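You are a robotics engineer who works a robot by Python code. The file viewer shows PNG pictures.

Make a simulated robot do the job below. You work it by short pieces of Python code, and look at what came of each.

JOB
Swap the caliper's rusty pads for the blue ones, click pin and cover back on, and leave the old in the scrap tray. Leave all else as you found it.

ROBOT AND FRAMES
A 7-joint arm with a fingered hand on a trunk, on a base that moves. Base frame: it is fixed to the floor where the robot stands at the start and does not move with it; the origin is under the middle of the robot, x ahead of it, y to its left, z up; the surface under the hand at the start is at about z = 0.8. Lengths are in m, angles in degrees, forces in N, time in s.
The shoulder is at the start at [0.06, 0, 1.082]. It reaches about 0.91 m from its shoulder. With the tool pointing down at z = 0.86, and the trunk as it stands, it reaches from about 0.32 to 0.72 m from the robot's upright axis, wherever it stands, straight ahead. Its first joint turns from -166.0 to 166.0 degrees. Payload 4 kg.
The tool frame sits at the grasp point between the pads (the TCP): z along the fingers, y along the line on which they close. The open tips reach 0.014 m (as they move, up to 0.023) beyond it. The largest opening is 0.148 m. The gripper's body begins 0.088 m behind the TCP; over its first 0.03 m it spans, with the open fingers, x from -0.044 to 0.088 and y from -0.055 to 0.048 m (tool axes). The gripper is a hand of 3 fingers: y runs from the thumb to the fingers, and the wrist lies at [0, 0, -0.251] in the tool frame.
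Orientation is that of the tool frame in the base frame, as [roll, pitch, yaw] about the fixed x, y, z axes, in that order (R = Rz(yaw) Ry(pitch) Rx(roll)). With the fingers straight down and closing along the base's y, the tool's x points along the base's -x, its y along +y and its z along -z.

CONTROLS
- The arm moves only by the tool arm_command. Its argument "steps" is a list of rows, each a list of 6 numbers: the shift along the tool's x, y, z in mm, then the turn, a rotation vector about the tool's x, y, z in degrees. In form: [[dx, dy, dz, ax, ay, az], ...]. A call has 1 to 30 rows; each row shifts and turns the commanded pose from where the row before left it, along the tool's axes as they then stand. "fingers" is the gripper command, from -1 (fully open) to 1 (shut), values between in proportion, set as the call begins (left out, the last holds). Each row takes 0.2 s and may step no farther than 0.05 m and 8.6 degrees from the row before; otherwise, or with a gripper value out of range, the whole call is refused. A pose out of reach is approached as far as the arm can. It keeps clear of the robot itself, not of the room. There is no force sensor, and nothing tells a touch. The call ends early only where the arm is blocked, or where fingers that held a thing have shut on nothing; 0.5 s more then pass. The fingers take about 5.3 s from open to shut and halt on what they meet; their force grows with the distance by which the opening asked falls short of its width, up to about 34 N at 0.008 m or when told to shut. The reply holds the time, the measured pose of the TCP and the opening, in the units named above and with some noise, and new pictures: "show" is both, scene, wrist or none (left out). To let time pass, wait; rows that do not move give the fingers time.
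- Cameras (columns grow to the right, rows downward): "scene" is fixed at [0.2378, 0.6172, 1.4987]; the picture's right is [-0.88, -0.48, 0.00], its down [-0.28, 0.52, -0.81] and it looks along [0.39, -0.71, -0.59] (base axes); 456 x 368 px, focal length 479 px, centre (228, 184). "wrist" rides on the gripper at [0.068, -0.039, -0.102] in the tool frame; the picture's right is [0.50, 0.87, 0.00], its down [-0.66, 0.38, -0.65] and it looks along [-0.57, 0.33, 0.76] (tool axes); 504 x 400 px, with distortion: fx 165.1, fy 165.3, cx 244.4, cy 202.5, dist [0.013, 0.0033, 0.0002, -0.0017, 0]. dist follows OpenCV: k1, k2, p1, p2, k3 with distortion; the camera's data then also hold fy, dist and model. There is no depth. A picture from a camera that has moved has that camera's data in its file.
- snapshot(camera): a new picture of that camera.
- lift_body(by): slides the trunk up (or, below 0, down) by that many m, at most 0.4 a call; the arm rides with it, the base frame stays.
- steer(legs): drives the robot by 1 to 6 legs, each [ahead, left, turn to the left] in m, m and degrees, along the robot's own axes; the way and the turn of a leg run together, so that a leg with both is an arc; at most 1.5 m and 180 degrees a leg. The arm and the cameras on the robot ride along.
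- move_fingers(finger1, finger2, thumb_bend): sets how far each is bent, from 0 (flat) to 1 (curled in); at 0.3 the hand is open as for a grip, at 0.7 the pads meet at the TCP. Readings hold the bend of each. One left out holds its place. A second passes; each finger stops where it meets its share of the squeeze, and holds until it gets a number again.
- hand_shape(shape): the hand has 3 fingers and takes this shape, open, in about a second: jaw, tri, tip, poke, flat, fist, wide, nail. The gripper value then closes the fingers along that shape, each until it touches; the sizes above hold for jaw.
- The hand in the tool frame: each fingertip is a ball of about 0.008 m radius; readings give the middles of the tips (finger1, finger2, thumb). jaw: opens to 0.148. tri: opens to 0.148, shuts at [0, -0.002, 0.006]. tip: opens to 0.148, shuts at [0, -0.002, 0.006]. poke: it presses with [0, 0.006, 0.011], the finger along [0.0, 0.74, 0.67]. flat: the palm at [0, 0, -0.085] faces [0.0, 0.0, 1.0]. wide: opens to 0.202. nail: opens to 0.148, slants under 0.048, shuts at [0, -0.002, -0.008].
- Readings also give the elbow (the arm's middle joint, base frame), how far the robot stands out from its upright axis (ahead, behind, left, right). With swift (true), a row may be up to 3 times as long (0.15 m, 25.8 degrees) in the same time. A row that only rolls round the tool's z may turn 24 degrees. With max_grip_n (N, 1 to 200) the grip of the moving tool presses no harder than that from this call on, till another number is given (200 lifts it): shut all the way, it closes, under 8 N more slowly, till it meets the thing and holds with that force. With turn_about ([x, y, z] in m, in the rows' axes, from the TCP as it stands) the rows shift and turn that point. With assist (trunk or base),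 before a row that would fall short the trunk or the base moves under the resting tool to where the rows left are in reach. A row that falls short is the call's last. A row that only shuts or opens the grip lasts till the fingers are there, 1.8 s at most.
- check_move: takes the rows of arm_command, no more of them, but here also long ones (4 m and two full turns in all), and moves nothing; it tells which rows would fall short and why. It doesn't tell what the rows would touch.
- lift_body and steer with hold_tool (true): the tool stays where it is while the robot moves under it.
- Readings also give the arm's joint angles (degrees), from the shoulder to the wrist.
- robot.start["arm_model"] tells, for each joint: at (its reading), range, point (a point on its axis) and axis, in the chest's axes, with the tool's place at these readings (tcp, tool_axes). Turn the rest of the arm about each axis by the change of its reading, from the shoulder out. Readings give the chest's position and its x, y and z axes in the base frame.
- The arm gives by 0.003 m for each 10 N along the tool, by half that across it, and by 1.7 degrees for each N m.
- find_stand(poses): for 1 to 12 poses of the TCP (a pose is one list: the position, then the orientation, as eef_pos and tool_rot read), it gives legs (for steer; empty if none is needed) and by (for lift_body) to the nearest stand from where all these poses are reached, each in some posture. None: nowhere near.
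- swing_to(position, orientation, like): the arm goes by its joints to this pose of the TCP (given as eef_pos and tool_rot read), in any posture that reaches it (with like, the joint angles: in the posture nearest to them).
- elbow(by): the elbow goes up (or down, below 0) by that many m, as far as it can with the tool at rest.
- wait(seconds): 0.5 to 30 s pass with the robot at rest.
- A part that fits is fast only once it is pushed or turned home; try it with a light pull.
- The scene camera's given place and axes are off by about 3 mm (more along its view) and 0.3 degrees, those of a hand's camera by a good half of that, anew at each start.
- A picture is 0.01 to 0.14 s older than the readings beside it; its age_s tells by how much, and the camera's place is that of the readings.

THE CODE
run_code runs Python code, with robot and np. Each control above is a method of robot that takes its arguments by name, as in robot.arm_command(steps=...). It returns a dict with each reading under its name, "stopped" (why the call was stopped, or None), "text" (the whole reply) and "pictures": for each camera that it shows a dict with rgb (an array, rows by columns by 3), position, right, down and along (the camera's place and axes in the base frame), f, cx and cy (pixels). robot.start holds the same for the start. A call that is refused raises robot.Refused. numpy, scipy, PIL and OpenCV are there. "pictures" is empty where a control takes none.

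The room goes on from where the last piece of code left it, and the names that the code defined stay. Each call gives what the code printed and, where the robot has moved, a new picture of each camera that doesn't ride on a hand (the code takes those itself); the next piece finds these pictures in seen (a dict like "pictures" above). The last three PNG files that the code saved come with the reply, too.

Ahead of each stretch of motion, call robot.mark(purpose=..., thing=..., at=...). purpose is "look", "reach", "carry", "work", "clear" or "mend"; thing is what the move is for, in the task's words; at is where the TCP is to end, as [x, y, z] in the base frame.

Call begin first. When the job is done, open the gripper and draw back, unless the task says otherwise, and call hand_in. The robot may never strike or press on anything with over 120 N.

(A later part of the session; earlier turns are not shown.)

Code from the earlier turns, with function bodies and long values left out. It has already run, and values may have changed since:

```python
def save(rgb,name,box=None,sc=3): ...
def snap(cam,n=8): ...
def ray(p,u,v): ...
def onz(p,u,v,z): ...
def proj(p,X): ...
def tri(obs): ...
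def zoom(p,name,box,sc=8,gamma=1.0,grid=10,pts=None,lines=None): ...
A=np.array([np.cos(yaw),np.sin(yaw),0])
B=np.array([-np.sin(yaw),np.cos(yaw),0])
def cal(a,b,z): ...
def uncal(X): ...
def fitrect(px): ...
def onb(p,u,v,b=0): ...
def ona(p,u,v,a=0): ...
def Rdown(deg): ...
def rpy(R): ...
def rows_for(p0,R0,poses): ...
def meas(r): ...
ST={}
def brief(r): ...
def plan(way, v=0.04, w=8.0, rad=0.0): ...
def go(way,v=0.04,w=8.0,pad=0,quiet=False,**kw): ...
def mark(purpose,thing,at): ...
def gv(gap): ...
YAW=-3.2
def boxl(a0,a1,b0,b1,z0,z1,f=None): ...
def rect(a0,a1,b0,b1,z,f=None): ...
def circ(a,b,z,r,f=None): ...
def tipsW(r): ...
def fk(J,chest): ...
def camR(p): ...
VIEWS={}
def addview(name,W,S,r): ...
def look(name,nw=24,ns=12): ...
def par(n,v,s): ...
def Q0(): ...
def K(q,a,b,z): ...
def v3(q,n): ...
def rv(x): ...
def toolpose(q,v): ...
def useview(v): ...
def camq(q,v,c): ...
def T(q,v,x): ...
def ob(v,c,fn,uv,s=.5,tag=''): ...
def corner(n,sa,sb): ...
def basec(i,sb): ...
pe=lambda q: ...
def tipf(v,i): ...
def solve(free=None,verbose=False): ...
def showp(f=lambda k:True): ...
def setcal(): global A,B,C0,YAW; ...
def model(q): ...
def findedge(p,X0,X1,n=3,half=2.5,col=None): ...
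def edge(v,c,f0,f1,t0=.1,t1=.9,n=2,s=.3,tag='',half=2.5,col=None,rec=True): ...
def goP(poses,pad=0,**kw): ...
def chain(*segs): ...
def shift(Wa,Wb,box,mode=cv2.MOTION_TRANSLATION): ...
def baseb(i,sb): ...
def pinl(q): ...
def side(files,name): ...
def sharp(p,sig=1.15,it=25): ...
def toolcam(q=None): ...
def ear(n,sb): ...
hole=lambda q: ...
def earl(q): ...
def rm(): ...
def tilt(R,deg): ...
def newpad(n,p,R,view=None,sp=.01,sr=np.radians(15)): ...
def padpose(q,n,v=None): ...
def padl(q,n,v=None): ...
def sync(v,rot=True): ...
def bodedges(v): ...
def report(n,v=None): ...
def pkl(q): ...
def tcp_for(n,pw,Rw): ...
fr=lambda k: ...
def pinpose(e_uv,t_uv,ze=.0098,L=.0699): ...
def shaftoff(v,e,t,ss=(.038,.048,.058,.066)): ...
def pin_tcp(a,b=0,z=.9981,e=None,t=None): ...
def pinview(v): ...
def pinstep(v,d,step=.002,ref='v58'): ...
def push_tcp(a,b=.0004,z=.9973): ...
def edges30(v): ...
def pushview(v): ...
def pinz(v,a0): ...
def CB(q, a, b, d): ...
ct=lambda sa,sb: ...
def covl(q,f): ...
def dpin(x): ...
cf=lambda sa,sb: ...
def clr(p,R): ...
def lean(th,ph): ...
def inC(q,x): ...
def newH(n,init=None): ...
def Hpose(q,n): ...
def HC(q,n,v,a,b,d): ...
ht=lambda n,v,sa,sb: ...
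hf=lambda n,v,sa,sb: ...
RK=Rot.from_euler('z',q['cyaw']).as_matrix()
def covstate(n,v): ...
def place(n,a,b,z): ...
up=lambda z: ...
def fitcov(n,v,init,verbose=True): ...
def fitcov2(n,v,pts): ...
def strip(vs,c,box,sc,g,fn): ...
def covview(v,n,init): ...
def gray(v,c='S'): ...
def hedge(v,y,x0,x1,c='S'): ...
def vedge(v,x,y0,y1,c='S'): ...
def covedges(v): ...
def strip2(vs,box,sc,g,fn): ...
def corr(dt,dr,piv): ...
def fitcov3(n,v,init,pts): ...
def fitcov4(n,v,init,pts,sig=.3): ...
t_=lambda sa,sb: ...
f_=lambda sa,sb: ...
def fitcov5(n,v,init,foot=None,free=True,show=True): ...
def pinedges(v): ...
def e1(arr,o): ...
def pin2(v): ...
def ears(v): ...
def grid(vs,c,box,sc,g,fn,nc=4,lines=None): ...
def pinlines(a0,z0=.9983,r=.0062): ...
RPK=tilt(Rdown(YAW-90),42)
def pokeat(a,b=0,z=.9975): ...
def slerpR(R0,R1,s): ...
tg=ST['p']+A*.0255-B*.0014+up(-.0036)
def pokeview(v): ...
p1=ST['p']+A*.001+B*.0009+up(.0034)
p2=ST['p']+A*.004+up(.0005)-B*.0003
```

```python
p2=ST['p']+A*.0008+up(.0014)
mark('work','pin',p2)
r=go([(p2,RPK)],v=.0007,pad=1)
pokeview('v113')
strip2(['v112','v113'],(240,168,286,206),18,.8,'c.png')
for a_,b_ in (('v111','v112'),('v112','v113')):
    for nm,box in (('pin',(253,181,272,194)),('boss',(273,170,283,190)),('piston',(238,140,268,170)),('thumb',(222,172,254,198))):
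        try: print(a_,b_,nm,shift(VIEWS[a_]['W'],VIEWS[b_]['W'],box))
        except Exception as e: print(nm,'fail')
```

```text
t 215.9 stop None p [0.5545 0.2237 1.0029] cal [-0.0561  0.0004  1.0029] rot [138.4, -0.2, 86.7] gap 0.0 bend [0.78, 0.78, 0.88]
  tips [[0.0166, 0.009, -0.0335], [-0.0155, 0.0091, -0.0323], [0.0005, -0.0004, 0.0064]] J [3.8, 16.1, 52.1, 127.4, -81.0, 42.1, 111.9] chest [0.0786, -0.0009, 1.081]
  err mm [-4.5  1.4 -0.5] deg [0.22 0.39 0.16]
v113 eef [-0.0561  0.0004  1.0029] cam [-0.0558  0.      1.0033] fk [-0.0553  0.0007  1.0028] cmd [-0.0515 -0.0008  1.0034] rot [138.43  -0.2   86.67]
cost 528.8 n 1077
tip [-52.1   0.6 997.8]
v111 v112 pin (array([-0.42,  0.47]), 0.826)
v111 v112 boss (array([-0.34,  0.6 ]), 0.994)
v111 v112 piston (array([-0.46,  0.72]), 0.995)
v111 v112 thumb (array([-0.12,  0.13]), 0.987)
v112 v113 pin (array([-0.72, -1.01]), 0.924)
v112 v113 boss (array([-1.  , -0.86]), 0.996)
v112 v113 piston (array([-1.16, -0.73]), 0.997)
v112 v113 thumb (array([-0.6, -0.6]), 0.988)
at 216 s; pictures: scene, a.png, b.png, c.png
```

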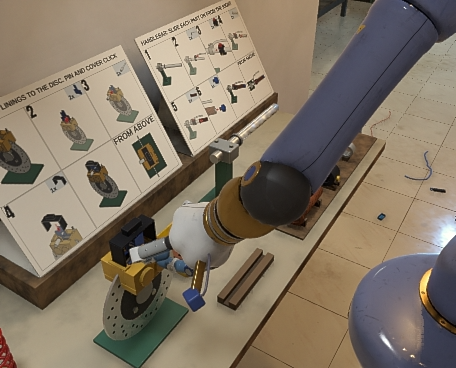

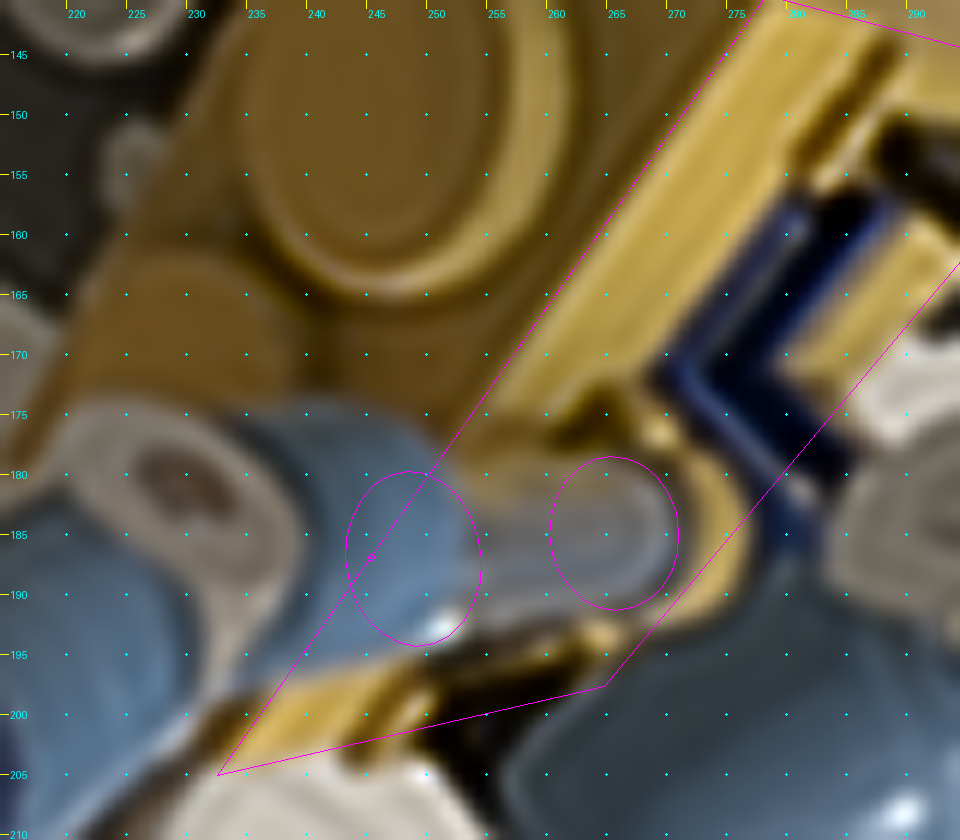

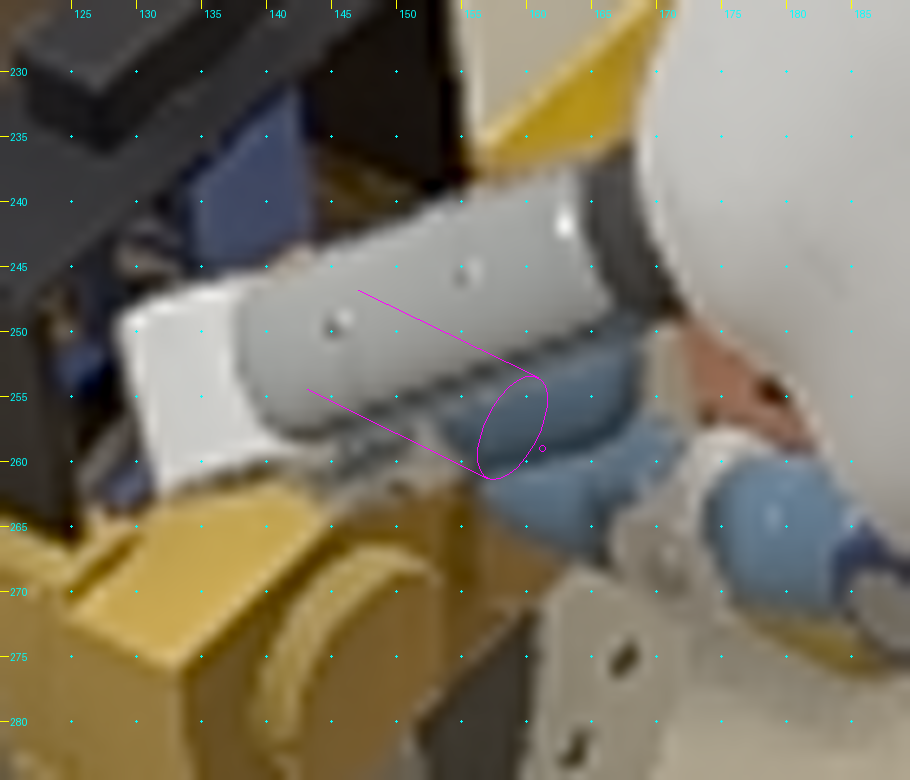

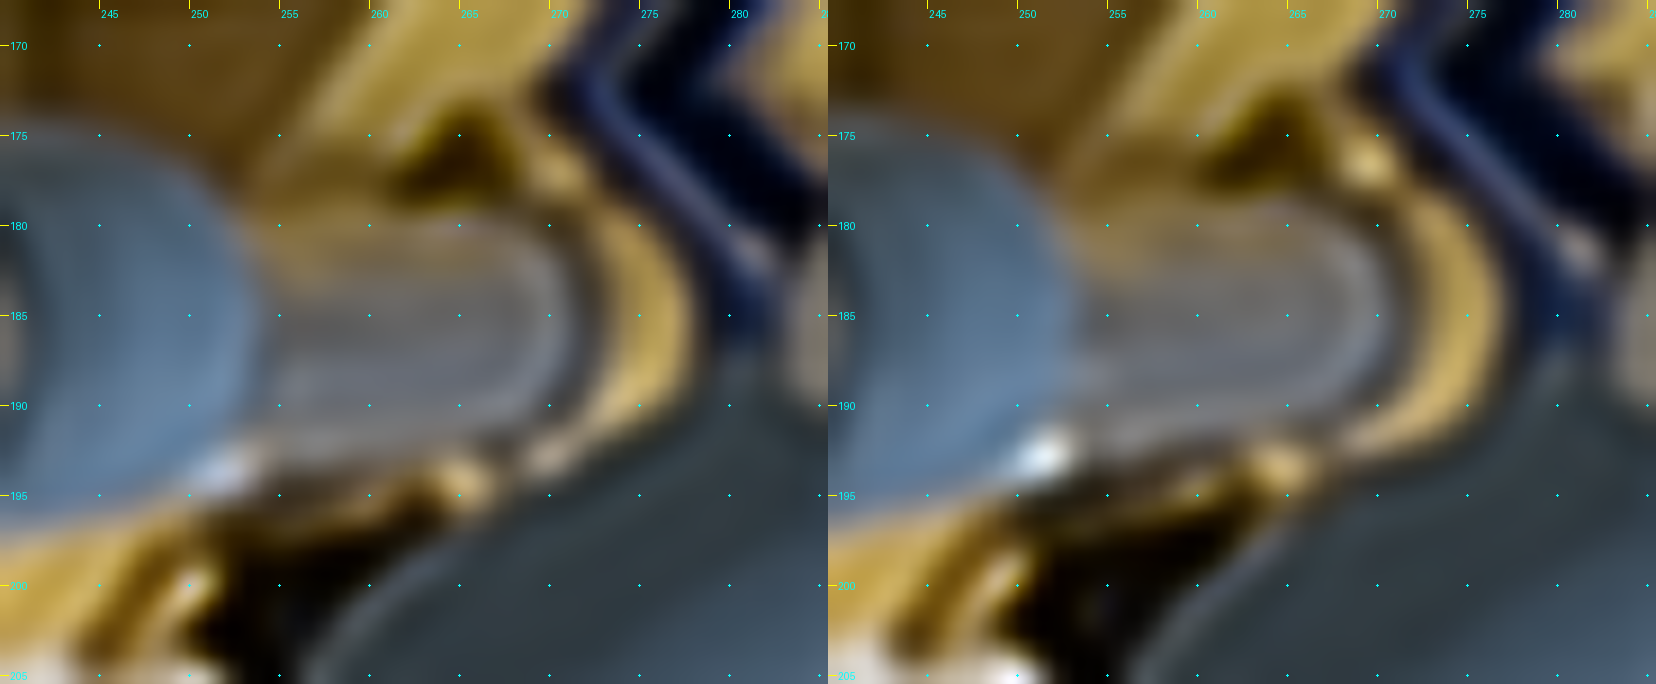

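```python
RV=Rdown(YAW-90); p0=ST['p'].copy()
tg=cal(-.045,0,1.085)
mark('clear','pin',tg)
way=[(p0-A*.020,RPK),(cal(-.075,0,1.04),slerpR(RPK,RV,.4)),(tg,RV)]
sv=(ST['p'],ST['R']); ST['p']=p0-A*.009-up(.001)
PP=[(p0-A*.004-up(.001),RPK),(p0-A*.009-up(.001),RPK)]+plan(way,.016,6); ST['p'],ST['R']=sv
r=goP(PP,pad=1)
look('v114',24,24); q=Q0()
for v in ('v0','v3','v87','v108','v114'): pinedges(v); pin2(v)
covedges('v114')
strip(['v3','v108','v114'],'S',(136,240,166,266),19,.7,'a.png')
```

```text
t 218.5 stop None p [0.5636 0.2213 1.087 ] cal [-0.0469 -0.0015  1.087 ] rot [179.9, -0.4, 86.8] gap 0.0 bend [0.78, 0.78, 0.89]
  tips [[0.0166, 0.009, -0.0335], [-0.0155, 0.0091, -0.0323], [-0.0004, 0.0006, 0.0067]] J [13.5, 33.0, 62.3, 83.2, -29.0, 81.0, 52.5] chest [0.0795, 0.0006, 1.0821]
  err mm [-1.9 -1.4  2. ] deg [ 0.39 -0.12  0.26]
v114 eef [-0.0469 -0.0015  1.087 ] cam [-0.0461 -0.001   1.0864] fk [-0.0458 -0.0016  1.086 ] cmd [-0.045  0.     1.085] rot [179.96  -0.35  86.83]
v0 end 162.36 top 249.96 bottom 261.22
v0 top [249.26 249.25 249.66 251.05] bot [256.23 257.17 259.04 259.43 260.48]
v3 end 162.29 top 249.77 bottom 261.21
v3 top [248.78 249.09 249.64 250.58] bot [256.19 257.16 259.   259.38 260.52]
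v87 end 162.46 top 250.32 bottom 261.67
v87 top [249.28 249.43 250.47 251.31] bot [256.17 257.14 259.13 259.51 261.22]
v108 end 162.40 top 250.25 bottom 261.70
v108 top [248.68 249.29 250.37 251.23] bot [256.27 261.18 259.15 259.44 261.16]
v114 end 162.27 top 249.90 bottom 261.30
v114 top [248.91 249.37 249.72 250.6 ] bot [256.19 257.19 257.48 259.13 260.35]
v114 far leg low 155.19 high 154.32 | near leg low 111.12 | far foot bottom 238.19 | near foot bottom 263.50 ref 102.24
at 218 s; pictures: scene, a.png
```

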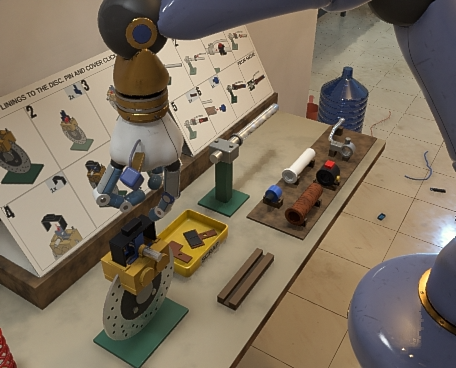

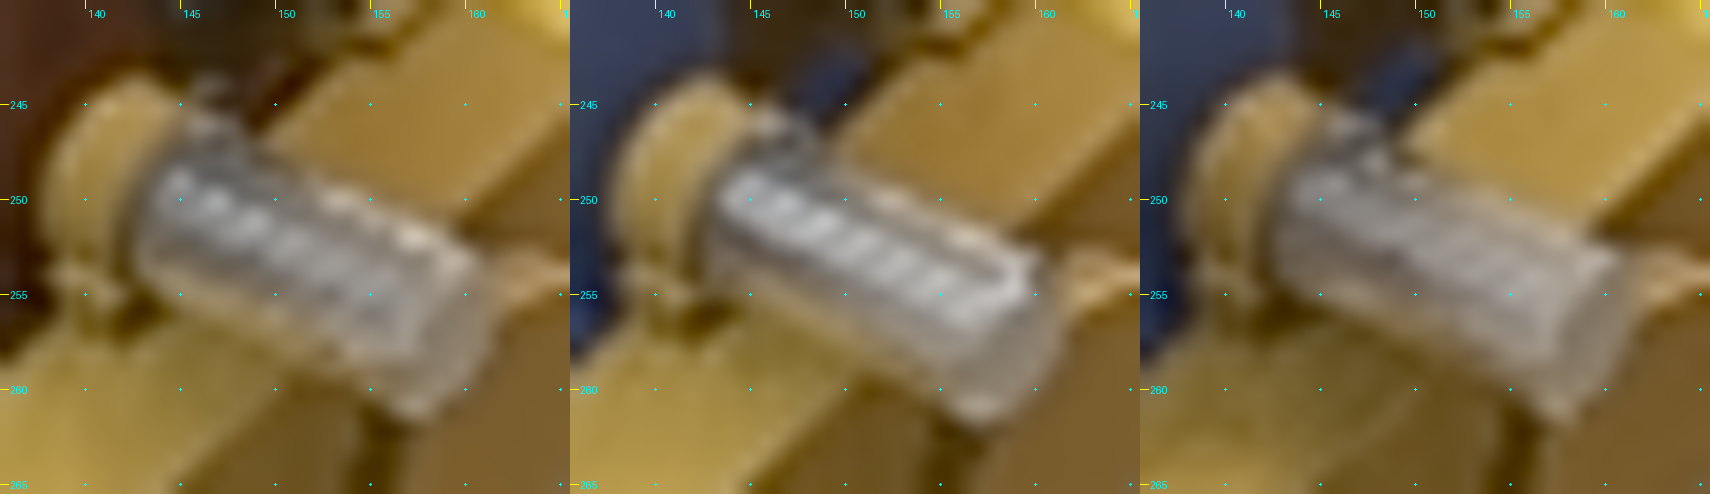

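```python
sync('v114',rot=False)
GV=cal(.0068,-.0004,1.0422)
mark('mend','cover',GV)
r=robot.hand_shape(shape='jaw'); brief(r)
way=[(GV+up(.022)-A*.004,RV),(GV+up(.012),RV),(GV,RV)]
r=go(way,v=.0045,pad=2,fingers=gv(.044),max_grip_n=200)
look('v115',24,24); bodedges('v115'); solve(lambda k:k[:5]=='v115_'); q=Q0()
print(uncal(toolpose(q,'v115')[0]),uncal(toolpose(q,'v3')[0]),uncal(toolpose(q,'v4')[0]))
for v in ('v3','v115'): pinedges(v); pin2(v)
for vv in ('v3','v4'):
    print(vv,shift(VIEWS[vv]['W'],VIEWS['v115']['W'],(235,105,292,156)))
strip(['v3','v108','v115'],'S',(136,240,166,266),19,.7,'a.png')
strip2(['v3','v115'],(180,105,295,220),7,.7,'b.png')
```

```text
t 219.4 stop None p [0.5635 0.2213 1.0867] cal [-0.047  -0.0015  1.0867] rot [179.9, -0.3, 86.8] gap 0.1451 bend [0.32, 0.33, 0.31]
  tips [[0.068, 0.039, 0.0067], [-0.0666, 0.0378, 0.0069], [0.0004, -0.0797, 0.0068]] J [13.4, 32.9, 62.2, 83.3, -29.0, 80.9, 52.6] chest [0.0795, 0.0006, 1.0821]
  err mm [-0.5 -0.2 -0. ] deg [ 0.29 -0.12  0.26]
t 223.7 stop None p [0.6196 0.2225 1.0412] cal [0.009  0.0031 1.0412] rot [179.9, -0.3, 86.8] gap 0.0436 bend [0.58, 0.58, 0.58]
  tips [[0.025, 0.0148, 0.0061], [-0.0255, 0.0153, 0.0059], [0.0006, -0.0292, 0.0058]] J [8.0, 42.8, 57.4, 74.9, -35.4, 80.4, 50.7] chest [0.0795, 0.0006, 1.0823]
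  err mm [ 2.4  3.4 -1. ] deg [ 0.29 -0.12  0.26]
v115 eef [0.009  0.0031 1.0412] cam [0.009  0.0019 1.0404] fk [0.0093 0.0028 1.0411] cmd [ 0.0068 -0.0004  1.0422] rot [179.87  -0.3   86.78]
cost 530.4 n 1083
[0.0092 0.0028 1.0409] [ 0.0052 -0.0005  1.0415] [ 0.0072 -0.0009  1.0424]
v3 end 162.29 top 249.77 bottom 261.21
v3 top [248.78 249.09 249.64 250.58] bot [256.19 257.16 259.   259.38 260.52]
v115 end 162.31 top 249.88 bottom 261.28
v115 top [248.7  249.32 249.75 250.59] bot [256.11 257.09 259.23 259.18 260.34]
v3 (array([-5.77,  1.63]), 0.991)
v4 (array([-3.52,  3.52]), 0.989)
at 224 s; pictures: scene, a.png, b.png
```

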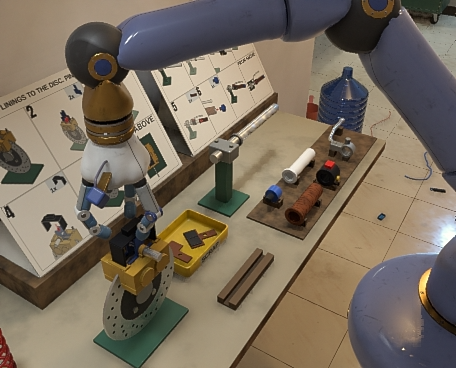

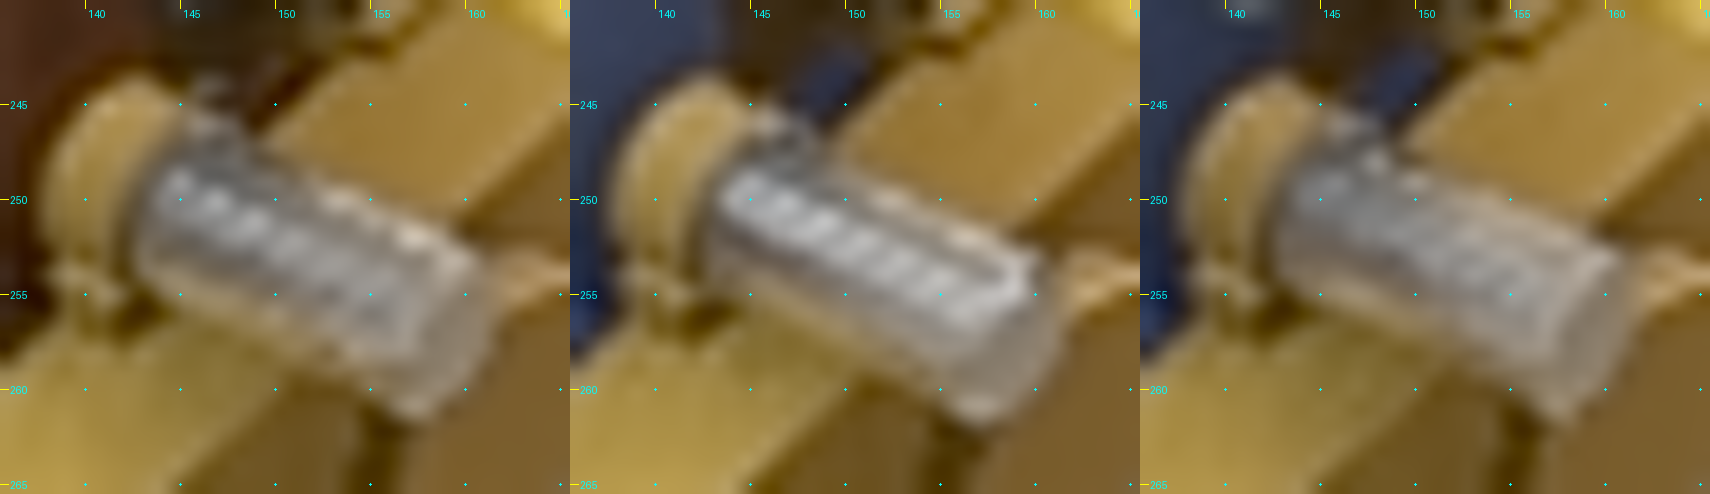

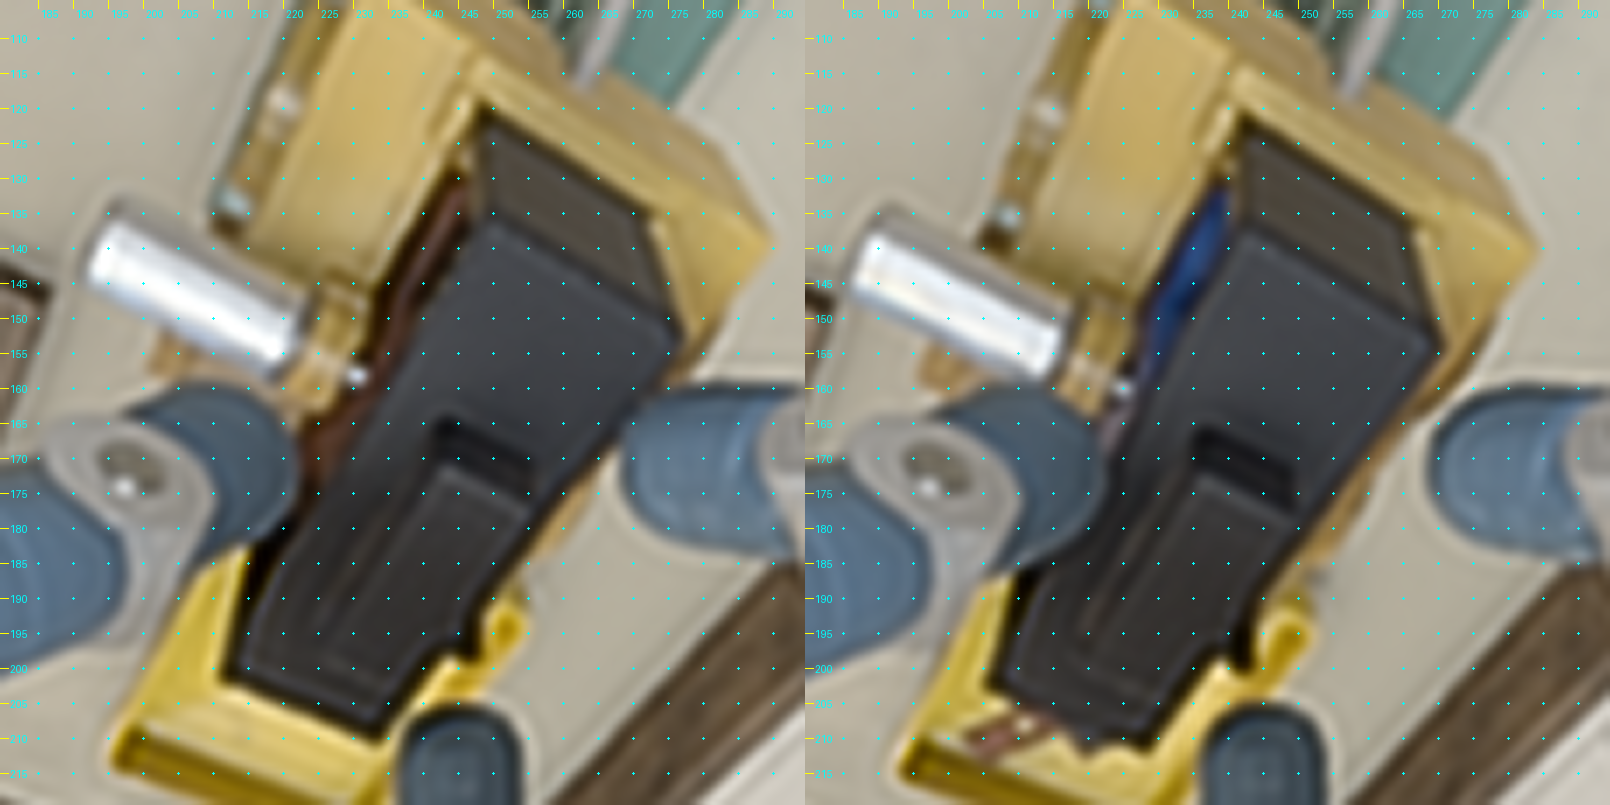

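```python
tg=ST['p']-A*.0024-B*.0033+up(.0013)
mark('reach','cover',GV)
r=go([(tg,RV)],v=.002,pad=1)
look('v116'); bodedges('v116'); solve(lambda k:k[:5]=='v116_'); q=Q0()
u=uncal(toolpose(q,'v116')[0]); print(u,shift(VIEWS['v4']['W'],VIEWS['v116']['W'],(235,105,292,156)))
d=np.array([.0066,-.0005,1.042])-u; print(d)
r=goP([(ST['p']+RK@d,RV)],pad=9,fingers=1.0)
look('v117'); bodedges('v117'); solve(lambda k:k[:5]=='v117_'); q=Q0()
print(uncal(toolpose(q,'v117')[0]),shift(VIEWS['v4']['W'],VIEWS['v117']['W'],(235,105,292,156)))
covedges('v117')
strip2(['v4','v117'],(180,105,295,220),7,.7,'b.png')
strip(['v4','v117'],'S',(102,205,162,275),12,.55,'a.png')
```

```text
t 224.9 stop None p [0.6175 0.2195 1.0419] cal [ 0.0071 -0.      1.0419] rot [179.9, -0.3, 86.8] gap 0.0436 bend [0.58, 0.58, 0.58]
  tips [[0.025, 0.0148, 0.0061], [-0.0255, 0.0153, 0.0059], [0.0006, -0.0292, 0.0058]] J [8.8, 42.1, 57.6, 76.0, -35.0, 80.0, 50.6] chest [0.0795, 0.0006, 1.0823]
  err mm [ 2.9  3.5 -1.6] deg [ 0.29 -0.12  0.26]
v116 eef [ 0.0071 -0.      1.0419] cam [ 0.0058 -0.0004  1.041 ] fk [ 0.0067 -0.0006  1.042 ] cmd [ 0.0044 -0.0037  1.0435] rot [179.91  -0.3   86.8 ]
cost 533.8 n 1089
[ 0.0067 -0.0007  1.0417] (array([0.88, 0.89]), 0.992)
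[-0.0001  0.0002  0.0003]
t 228.9 stop None p [0.6171 0.2187 1.0408] cal [ 0.0067 -0.0008  1.0408] rot [179.6, -0.1, 86.7] gap 0.0141 bend [0.69, 0.69, 0.63]
  tips [[0.0047, 0.0091, 0.0061], [-0.0059, 0.0092, 0.0064], [-0.0001, -0.0195, 0.0052]] J [8.9, 41.9, 57.6, 76.2, -35.1, 79.8, 50.7] chest [0.0798, 0.0005, 1.0823]
  err mm [ 2.5  2.5 -3. ] deg [ 0.08 -0.41  0.16]
v117 eef [ 0.0067 -0.0008  1.0408] cam [ 0.0063 -0.0022  1.0419] fk [ 0.0071 -0.0011  1.0426] cmd [ 0.0043 -0.0035  1.0438] rot [179.68  -0.17  86.69]
cost 537.7 n 1095
[ 0.0073 -0.0015  1.0416] (array([ 0.23, -0.61]), 0.998)
v117 far leg low 155.20 high 154.32 | near leg low 111.13 | far foot bottom 238.14 | near foot bottom 263.51 ref 102.24
at 229 s; pictures: scene, b.png, a.png
```

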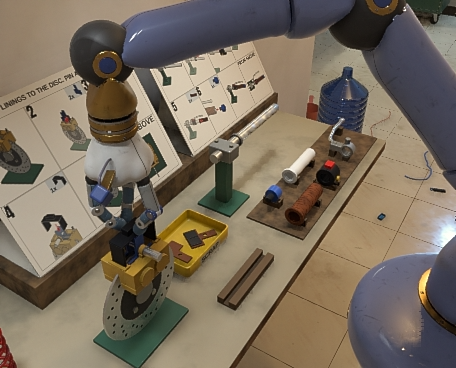

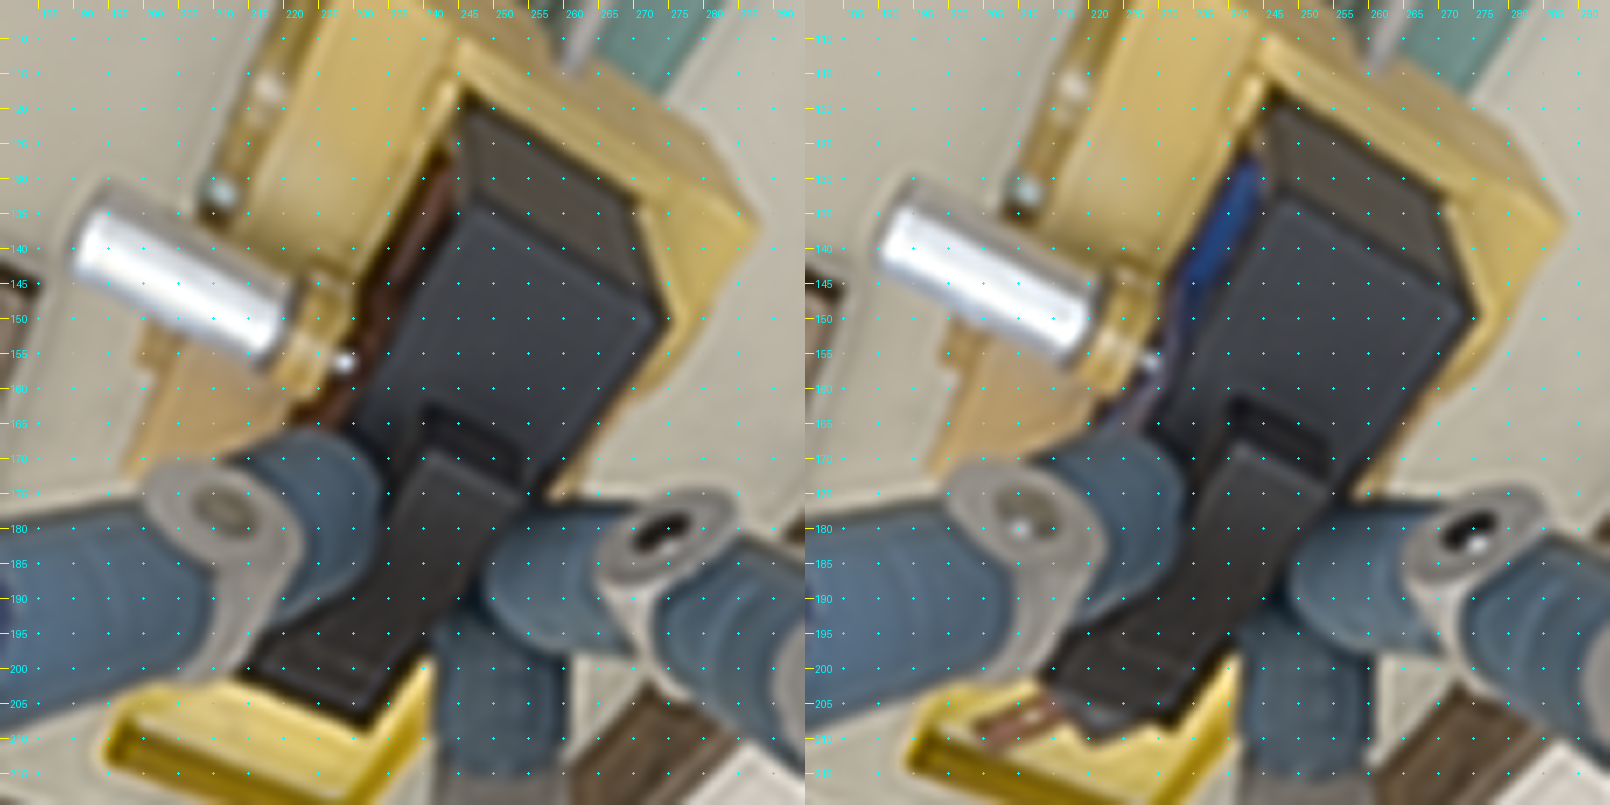

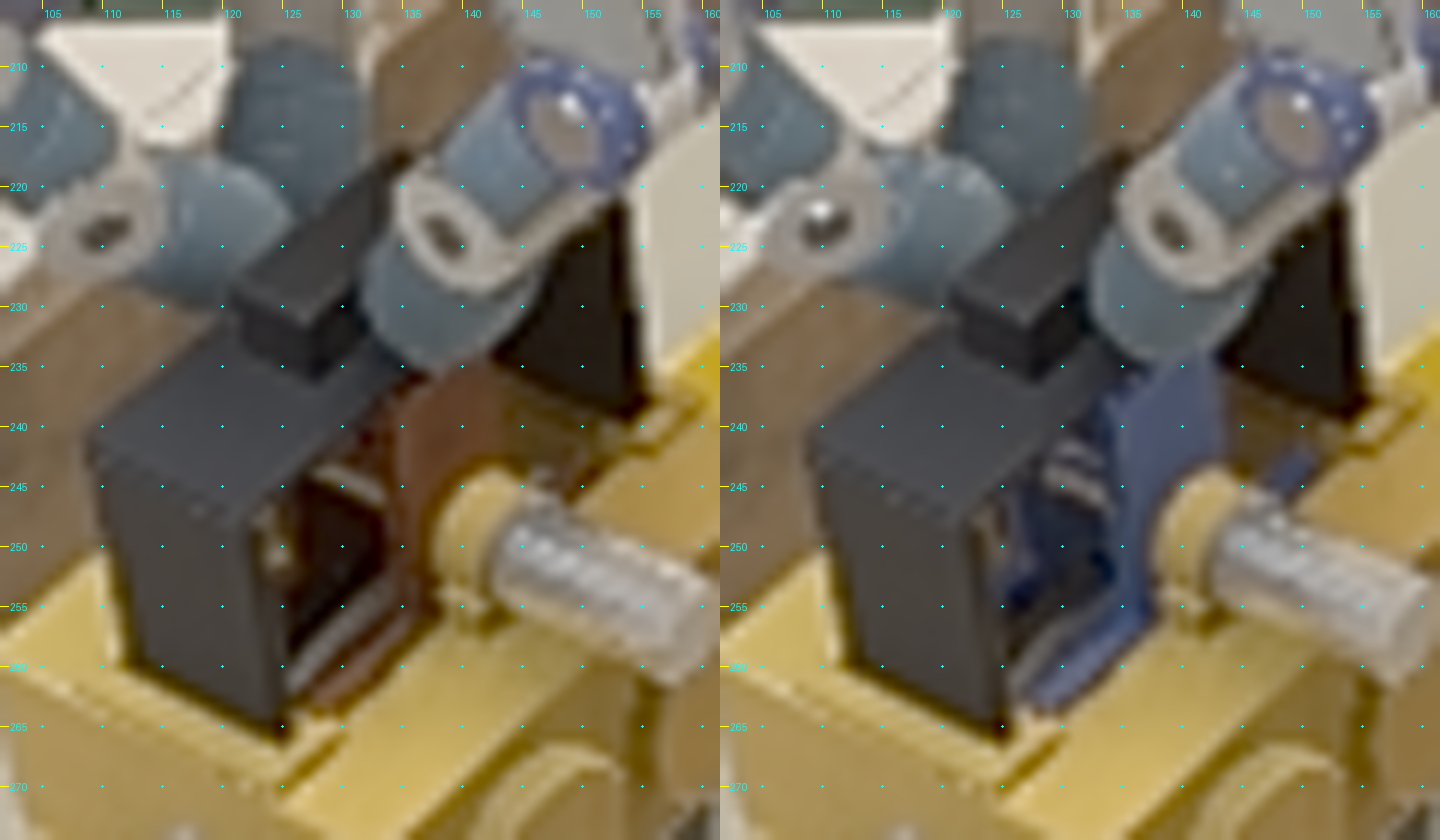

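```python
for nm,box in (('pin end',(186,126,204,150)),('pin',(190,128,220,158)),('boss',(218,140,232,164)),('body',(205,95,245,130)),('cover',(240,112,280,160))):
    print(nm,shift(VIEWS['v4']['W'],VIEWS['v117']['W'],box))
PSEAT=ST['p'].copy()
mark('mend','cover',GV+up(.004))
r=go([(PSEAT+up(.004),RV)],v=.002,pad=1)
def vv(v):
    look(v); bodedges(v); solve(lambda k:k[:5]==v+'_'); q=Q0()
    print(np.round(uncal(toolpose(q,v)[0])*1000,1),'cover in hand',shift(VIEWS['v117']['W'],VIEWS[v]['W'],(236,140,274,178)))
    covedges('v117'); covedges(v); pinedges(v)
    strip2(['v117',v],(180,105,295,220),7,.7,'b.png')
    strip(['v117',v],'S',(102,205,162,275),13,.55,'a.png')
vv('v118')
```

```text
pin end (array([ 0.08, -0.67]), 0.996)
pin (array([ 0.2 , -0.55]), 0.997)
boss (array([ 0.24, -0.4 ]), 0.982)
body (array([ 0.14, -0.48]), 0.994)
cover (array([ 0.22, -0.66]), 0.997)
t 230.0 stop None p [0.6175 0.2184 1.0468] cal [ 0.0071 -0.0011  1.0468] rot [179.6, -0.3, 86.6] gap 0.0141 bend [0.69, 0.69, 0.63]
  tips [[0.0047, 0.0091, 0.0061], [-0.0059, 0.0092, 0.0064], [-0.0001, -0.0195, 0.0052]] J [9.0, 41.6, 57.7, 76.2, -34.8, 80.0, 50.6] chest [0.0799, 0.0006, 1.0824]
  err mm [ 2.9  2.2 -1. ] deg [ 0.28 -0.42  0.05]
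v118 eef [ 0.0071 -0.0011  1.0468] cam [ 0.0061 -0.003   1.0453] fk [ 0.0058 -0.0012  1.0453] cmd [ 0.0043 -0.0035  1.0478] rot [179.66  -0.26  86.71]
cost 535.1 n 1101
[   6.6   -1.7 1046. ] cover in hand (array([-0.41,  0.01]), 0.998)
v117 far leg low 155.20 high 154.32 | near leg low 111.13 | far foot bottom 238.14 | near foot bottom 263.51 ref 102.24
v118 far leg low 155.39 high 154.92 | near leg low 111.39 | far foot bottom 236.59 | near foot bottom 263.24 ref 102.24
v118 end 162.28 top 249.86 bottom 261.27
at 230 s; pictures: scene, b.png, a.png
```

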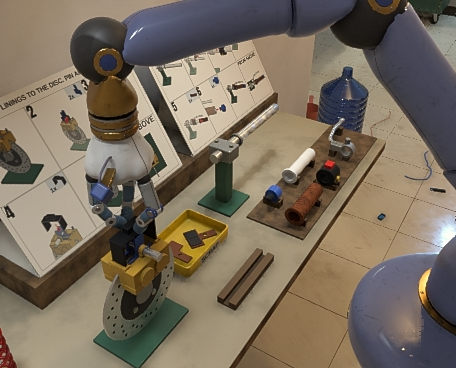

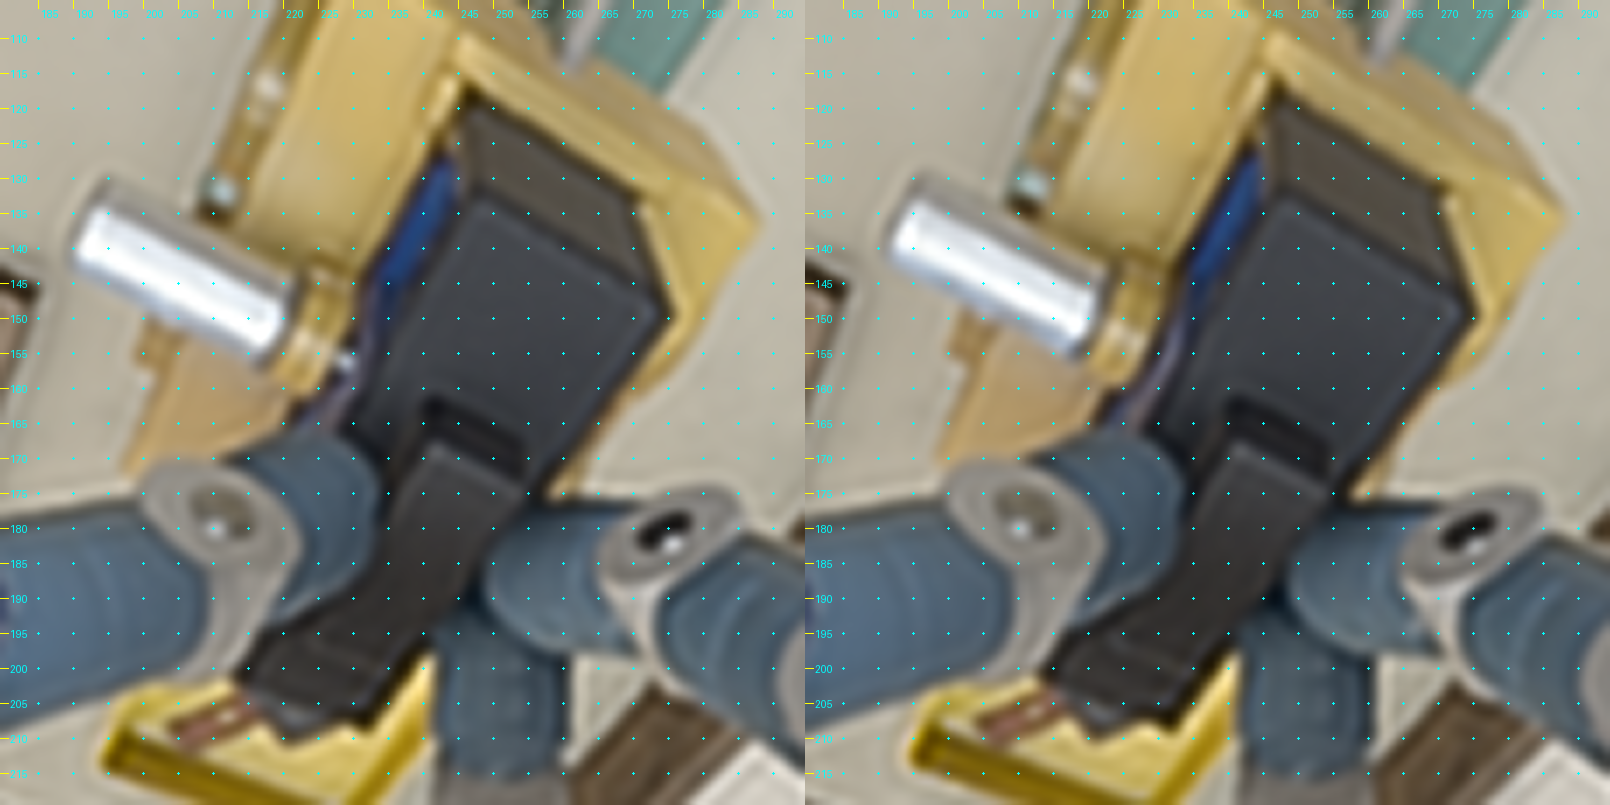

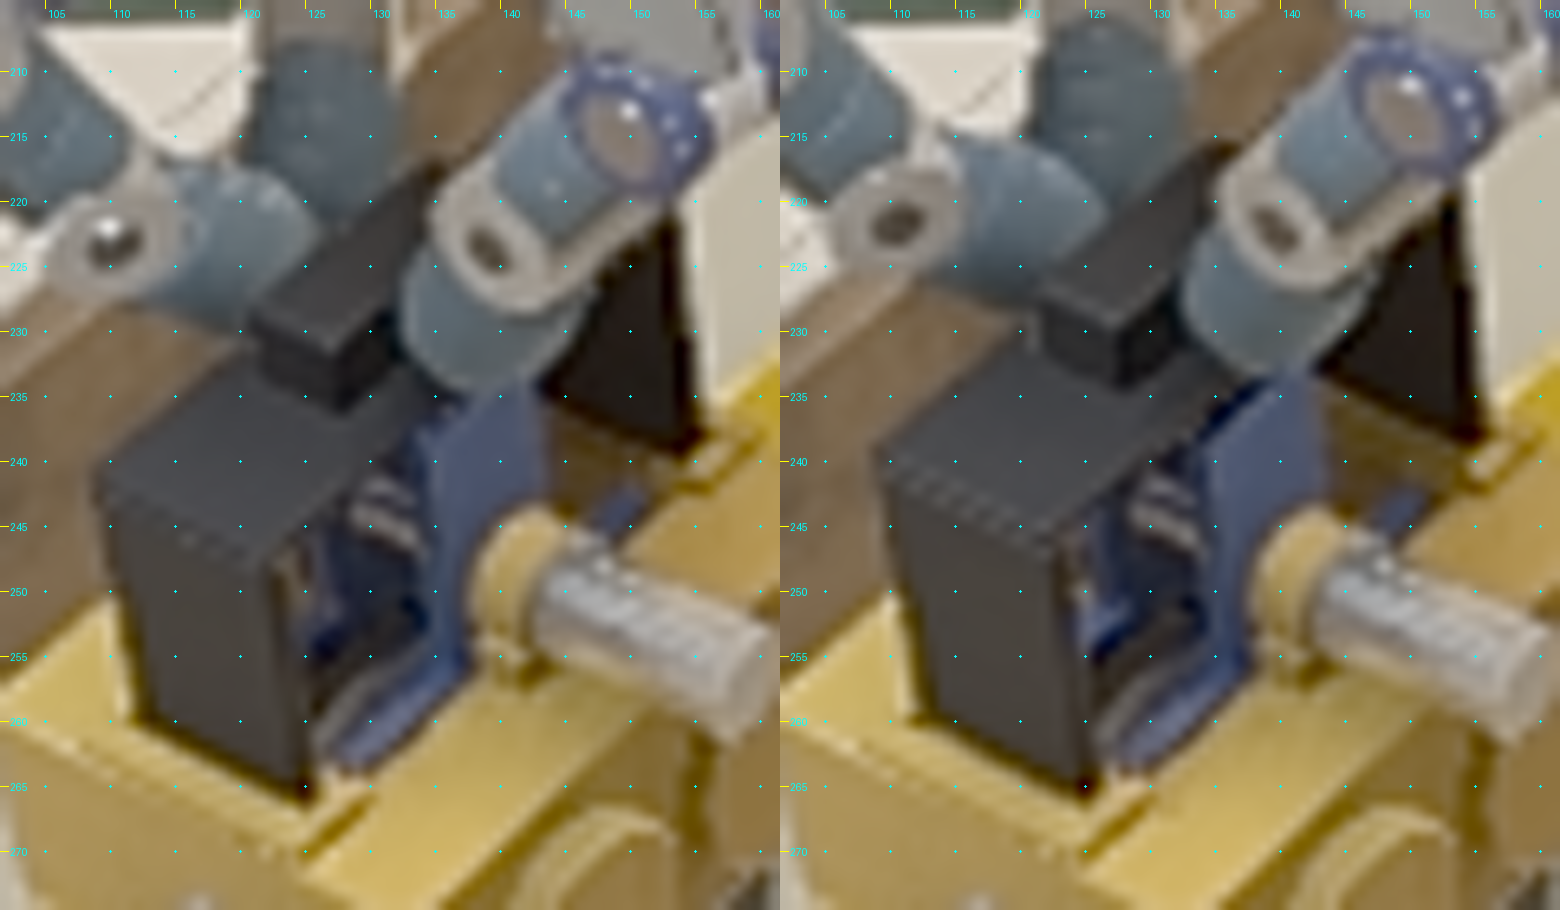

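```python
mark('work','cover',GV-up(.001))
r=go([(PSEAT-up(.0035),RV)],v=.002,pad=1)
vv('v119')
```

```text
t 231.3 stop None p [0.6181 0.2181 1.0406] cal [ 0.0077 -0.0014  1.0406] rot [179.7, -0.5, 86.7] gap 0.0144 bend [0.69, 0.69, 0.63]
  tips [[0.0054, 0.01, 0.0063], [-0.0059, 0.0092, 0.0064], [0.0001, -0.0202, 0.0039]] J [8.9, 41.9, 57.4, 76.3, -34.9, 79.5, 50.6] chest [0.0792, 0.0004, 1.0825]
  err mm [3.5 1.9 0.3] deg [ 0.48 -0.33  0.15]
v119 eef [ 0.0077 -0.0014  1.0406] cam [ 0.0089 -0.002   1.0417] fk [ 0.0073 -0.0009  1.0415] cmd [ 0.0043 -0.0035  1.0403] rot [179.61  -0.43  86.74]
cost 540.8 n 1107
[   7.4   -1.8 1041.3] cover in hand (array([-0.02,  0.26]), 0.999)
v117 far leg low 155.20 high 154.32 | near leg low 111.13 | far foot bottom 238.14 | near foot bottom 263.51 ref 102.24
v119 far leg low 155.20 high 154.32 | near leg low 111.14 | far foot bottom 238.18 | near foot bottom 263.50 ref 102.24
v119 end 162.28 top 249.87 bottom 261.29
at 231 s; pictures: scene, b.png, a.png
```

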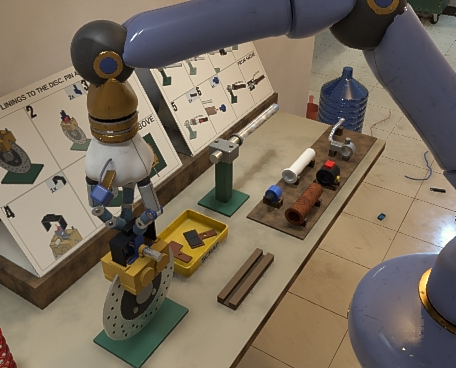

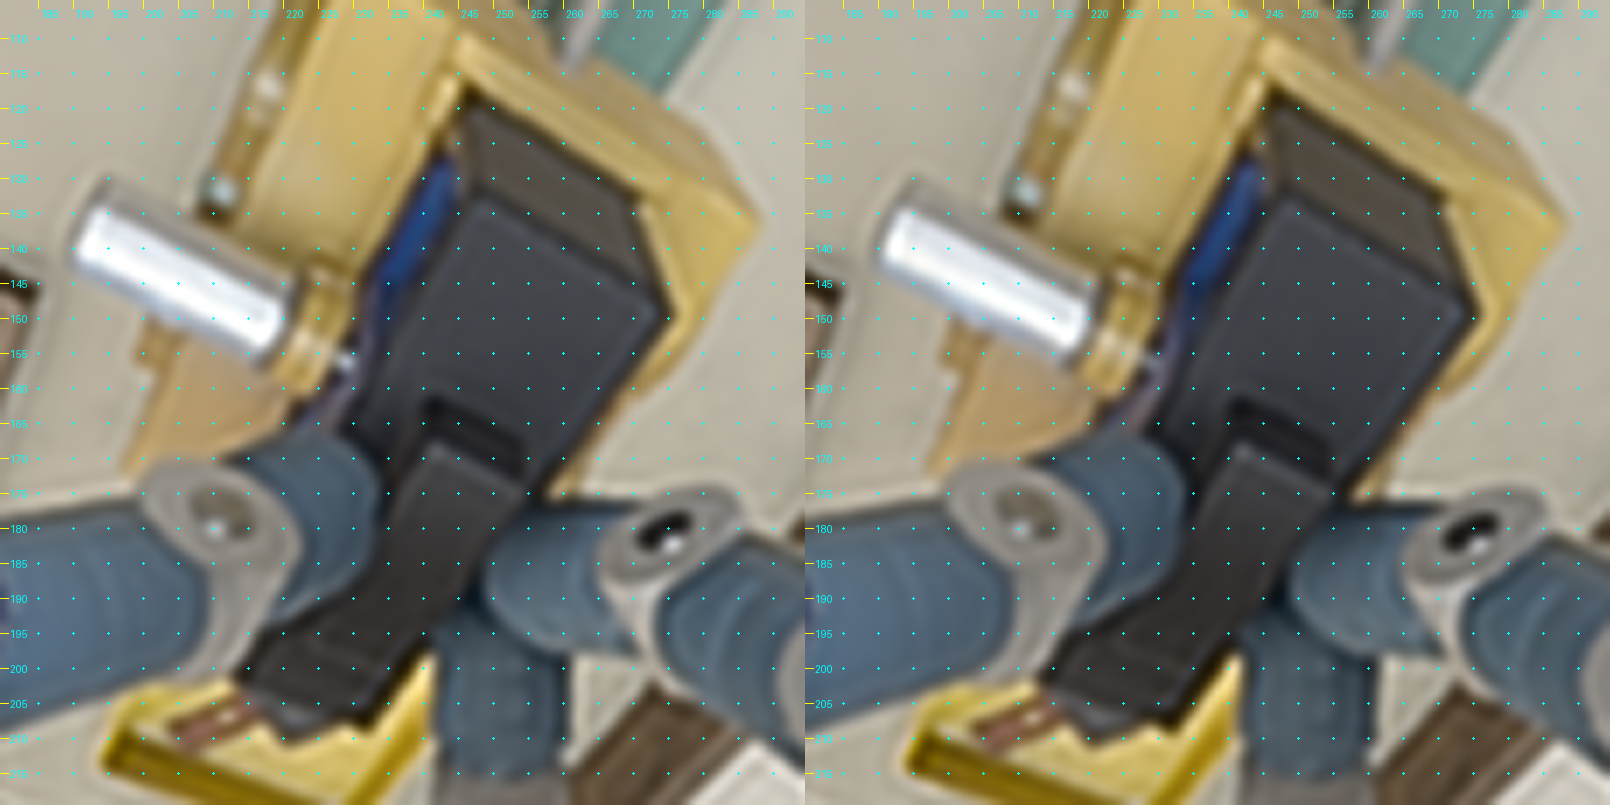

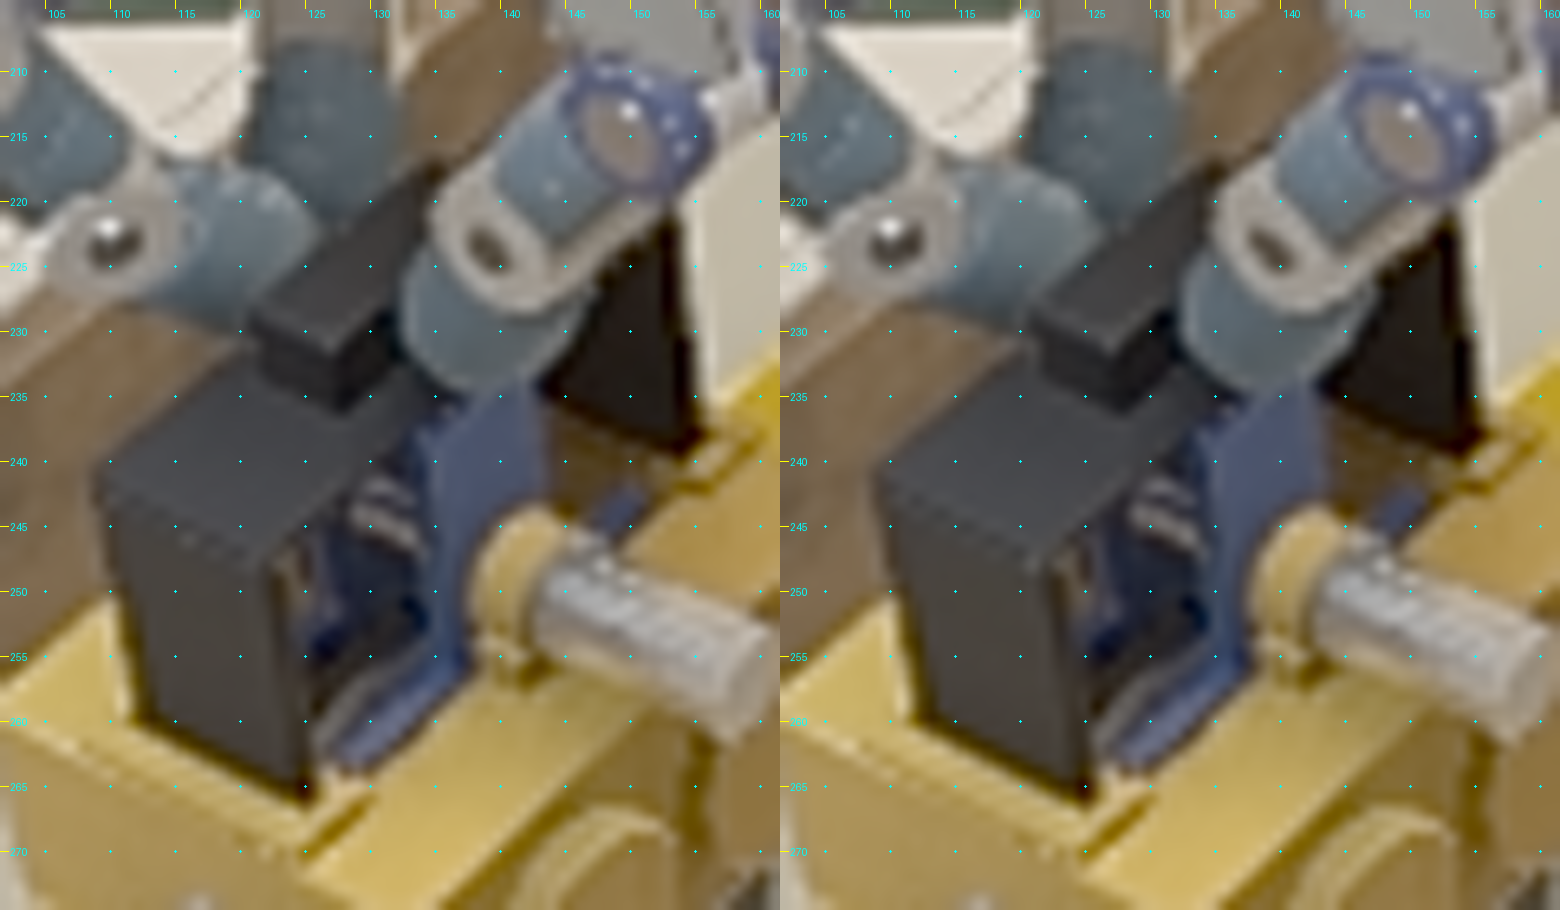

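```python
print(ST, PSEAT, uncal(PSEAT), uncal(ST['p']))
```

```text
{'r': {'stopped': None, 'text': "t: 231.3\neef_pos: [0.6181, 0.2181, 1.0406]\ntool_rot: [179.7, -0.5, 86.7]\nfinger_gap: 0.0144\nshape: jaw\nbend: [0.69, 0.69, 0.63]\nfingertips: [[0.0054, 0.01, 0.0063], [-0.0059, 0.0092, 0.0064], [0.0001, -0.0202, 0.0039]]\njoint angles: [8.9, 41.9, 57.4, 76.3, -34.9, 79.5, 50.6]\nelbow: [0.3811, -0.0059, 1.3186]\njoints allow a turn about the tool's z of: [140.0, -240.0]\ntrunk travel left (down, up): [-0.517, 0.073]\nrobot x, y, heading: [0.0814, 0.001, 0.1]\nstands out: [0.59, 0.324, 0.325, 0.261]\nchest position: [0.0792, 0.0004, 1.0825]\nchest axes: [[1.0, 0.0001, 0.0002], [-0.0001, 1.0, 0.0001], [-0.0002, -0.0001, 1.0]]", 't': 231.3, 'eef_pos': [0.6181, 0.2181, 1.0406], 'tool_rot': [179.7, -0.5, 86.7], 'finger_gap': 0.0144, 'shape': 'jaw', 'bend': [0.69, 0.69, 0.63], 'fingertips': [[0.0054, 0.01, 0.0063], [-0.0059, 0.0092, 0.0064], [0.0001, -0.0202, 0.0039]], 'joint angles': [8.9, 41.9, 57.4, 76.3, -34.9, 79.5, 50.6], 'elbow': [0.3811, -0.0059, 1.3186], "joints allow a turn about the tool's z of": [140.0, -240.0], 'trunk travel left (down, up)': [-0.517, 0.073], 'robot x, y, heading': [0.0814, 0.001, 0.1], 'stands out': [0.59, 0.324, 0.325, 0.261], 'chest position': [0.0792, 0.0004, 1.0825], 'chest axes': [[1.0, 0.0001, 0.0002], [-0.0001, 1.0, 0.0001], [-0.0002, -0.0001, 1.0]], 'pictures': {}}, 'p': array([0.6146, 0.2162, 1.0403]), 'R': array([[ 0.0603,  0.9982,  0.    ],
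       [ 0.9982, -0.0603,  0.    ],
       [ 0.    ,  0.    , -1.    ]])} [0.6146 0.2162 1.0438] [ 0.0043 -0.0035  1.0438] [ 0.0043 -0.0035  1.0403]
at 231 s; pictures: none, as the robot has not moved
```

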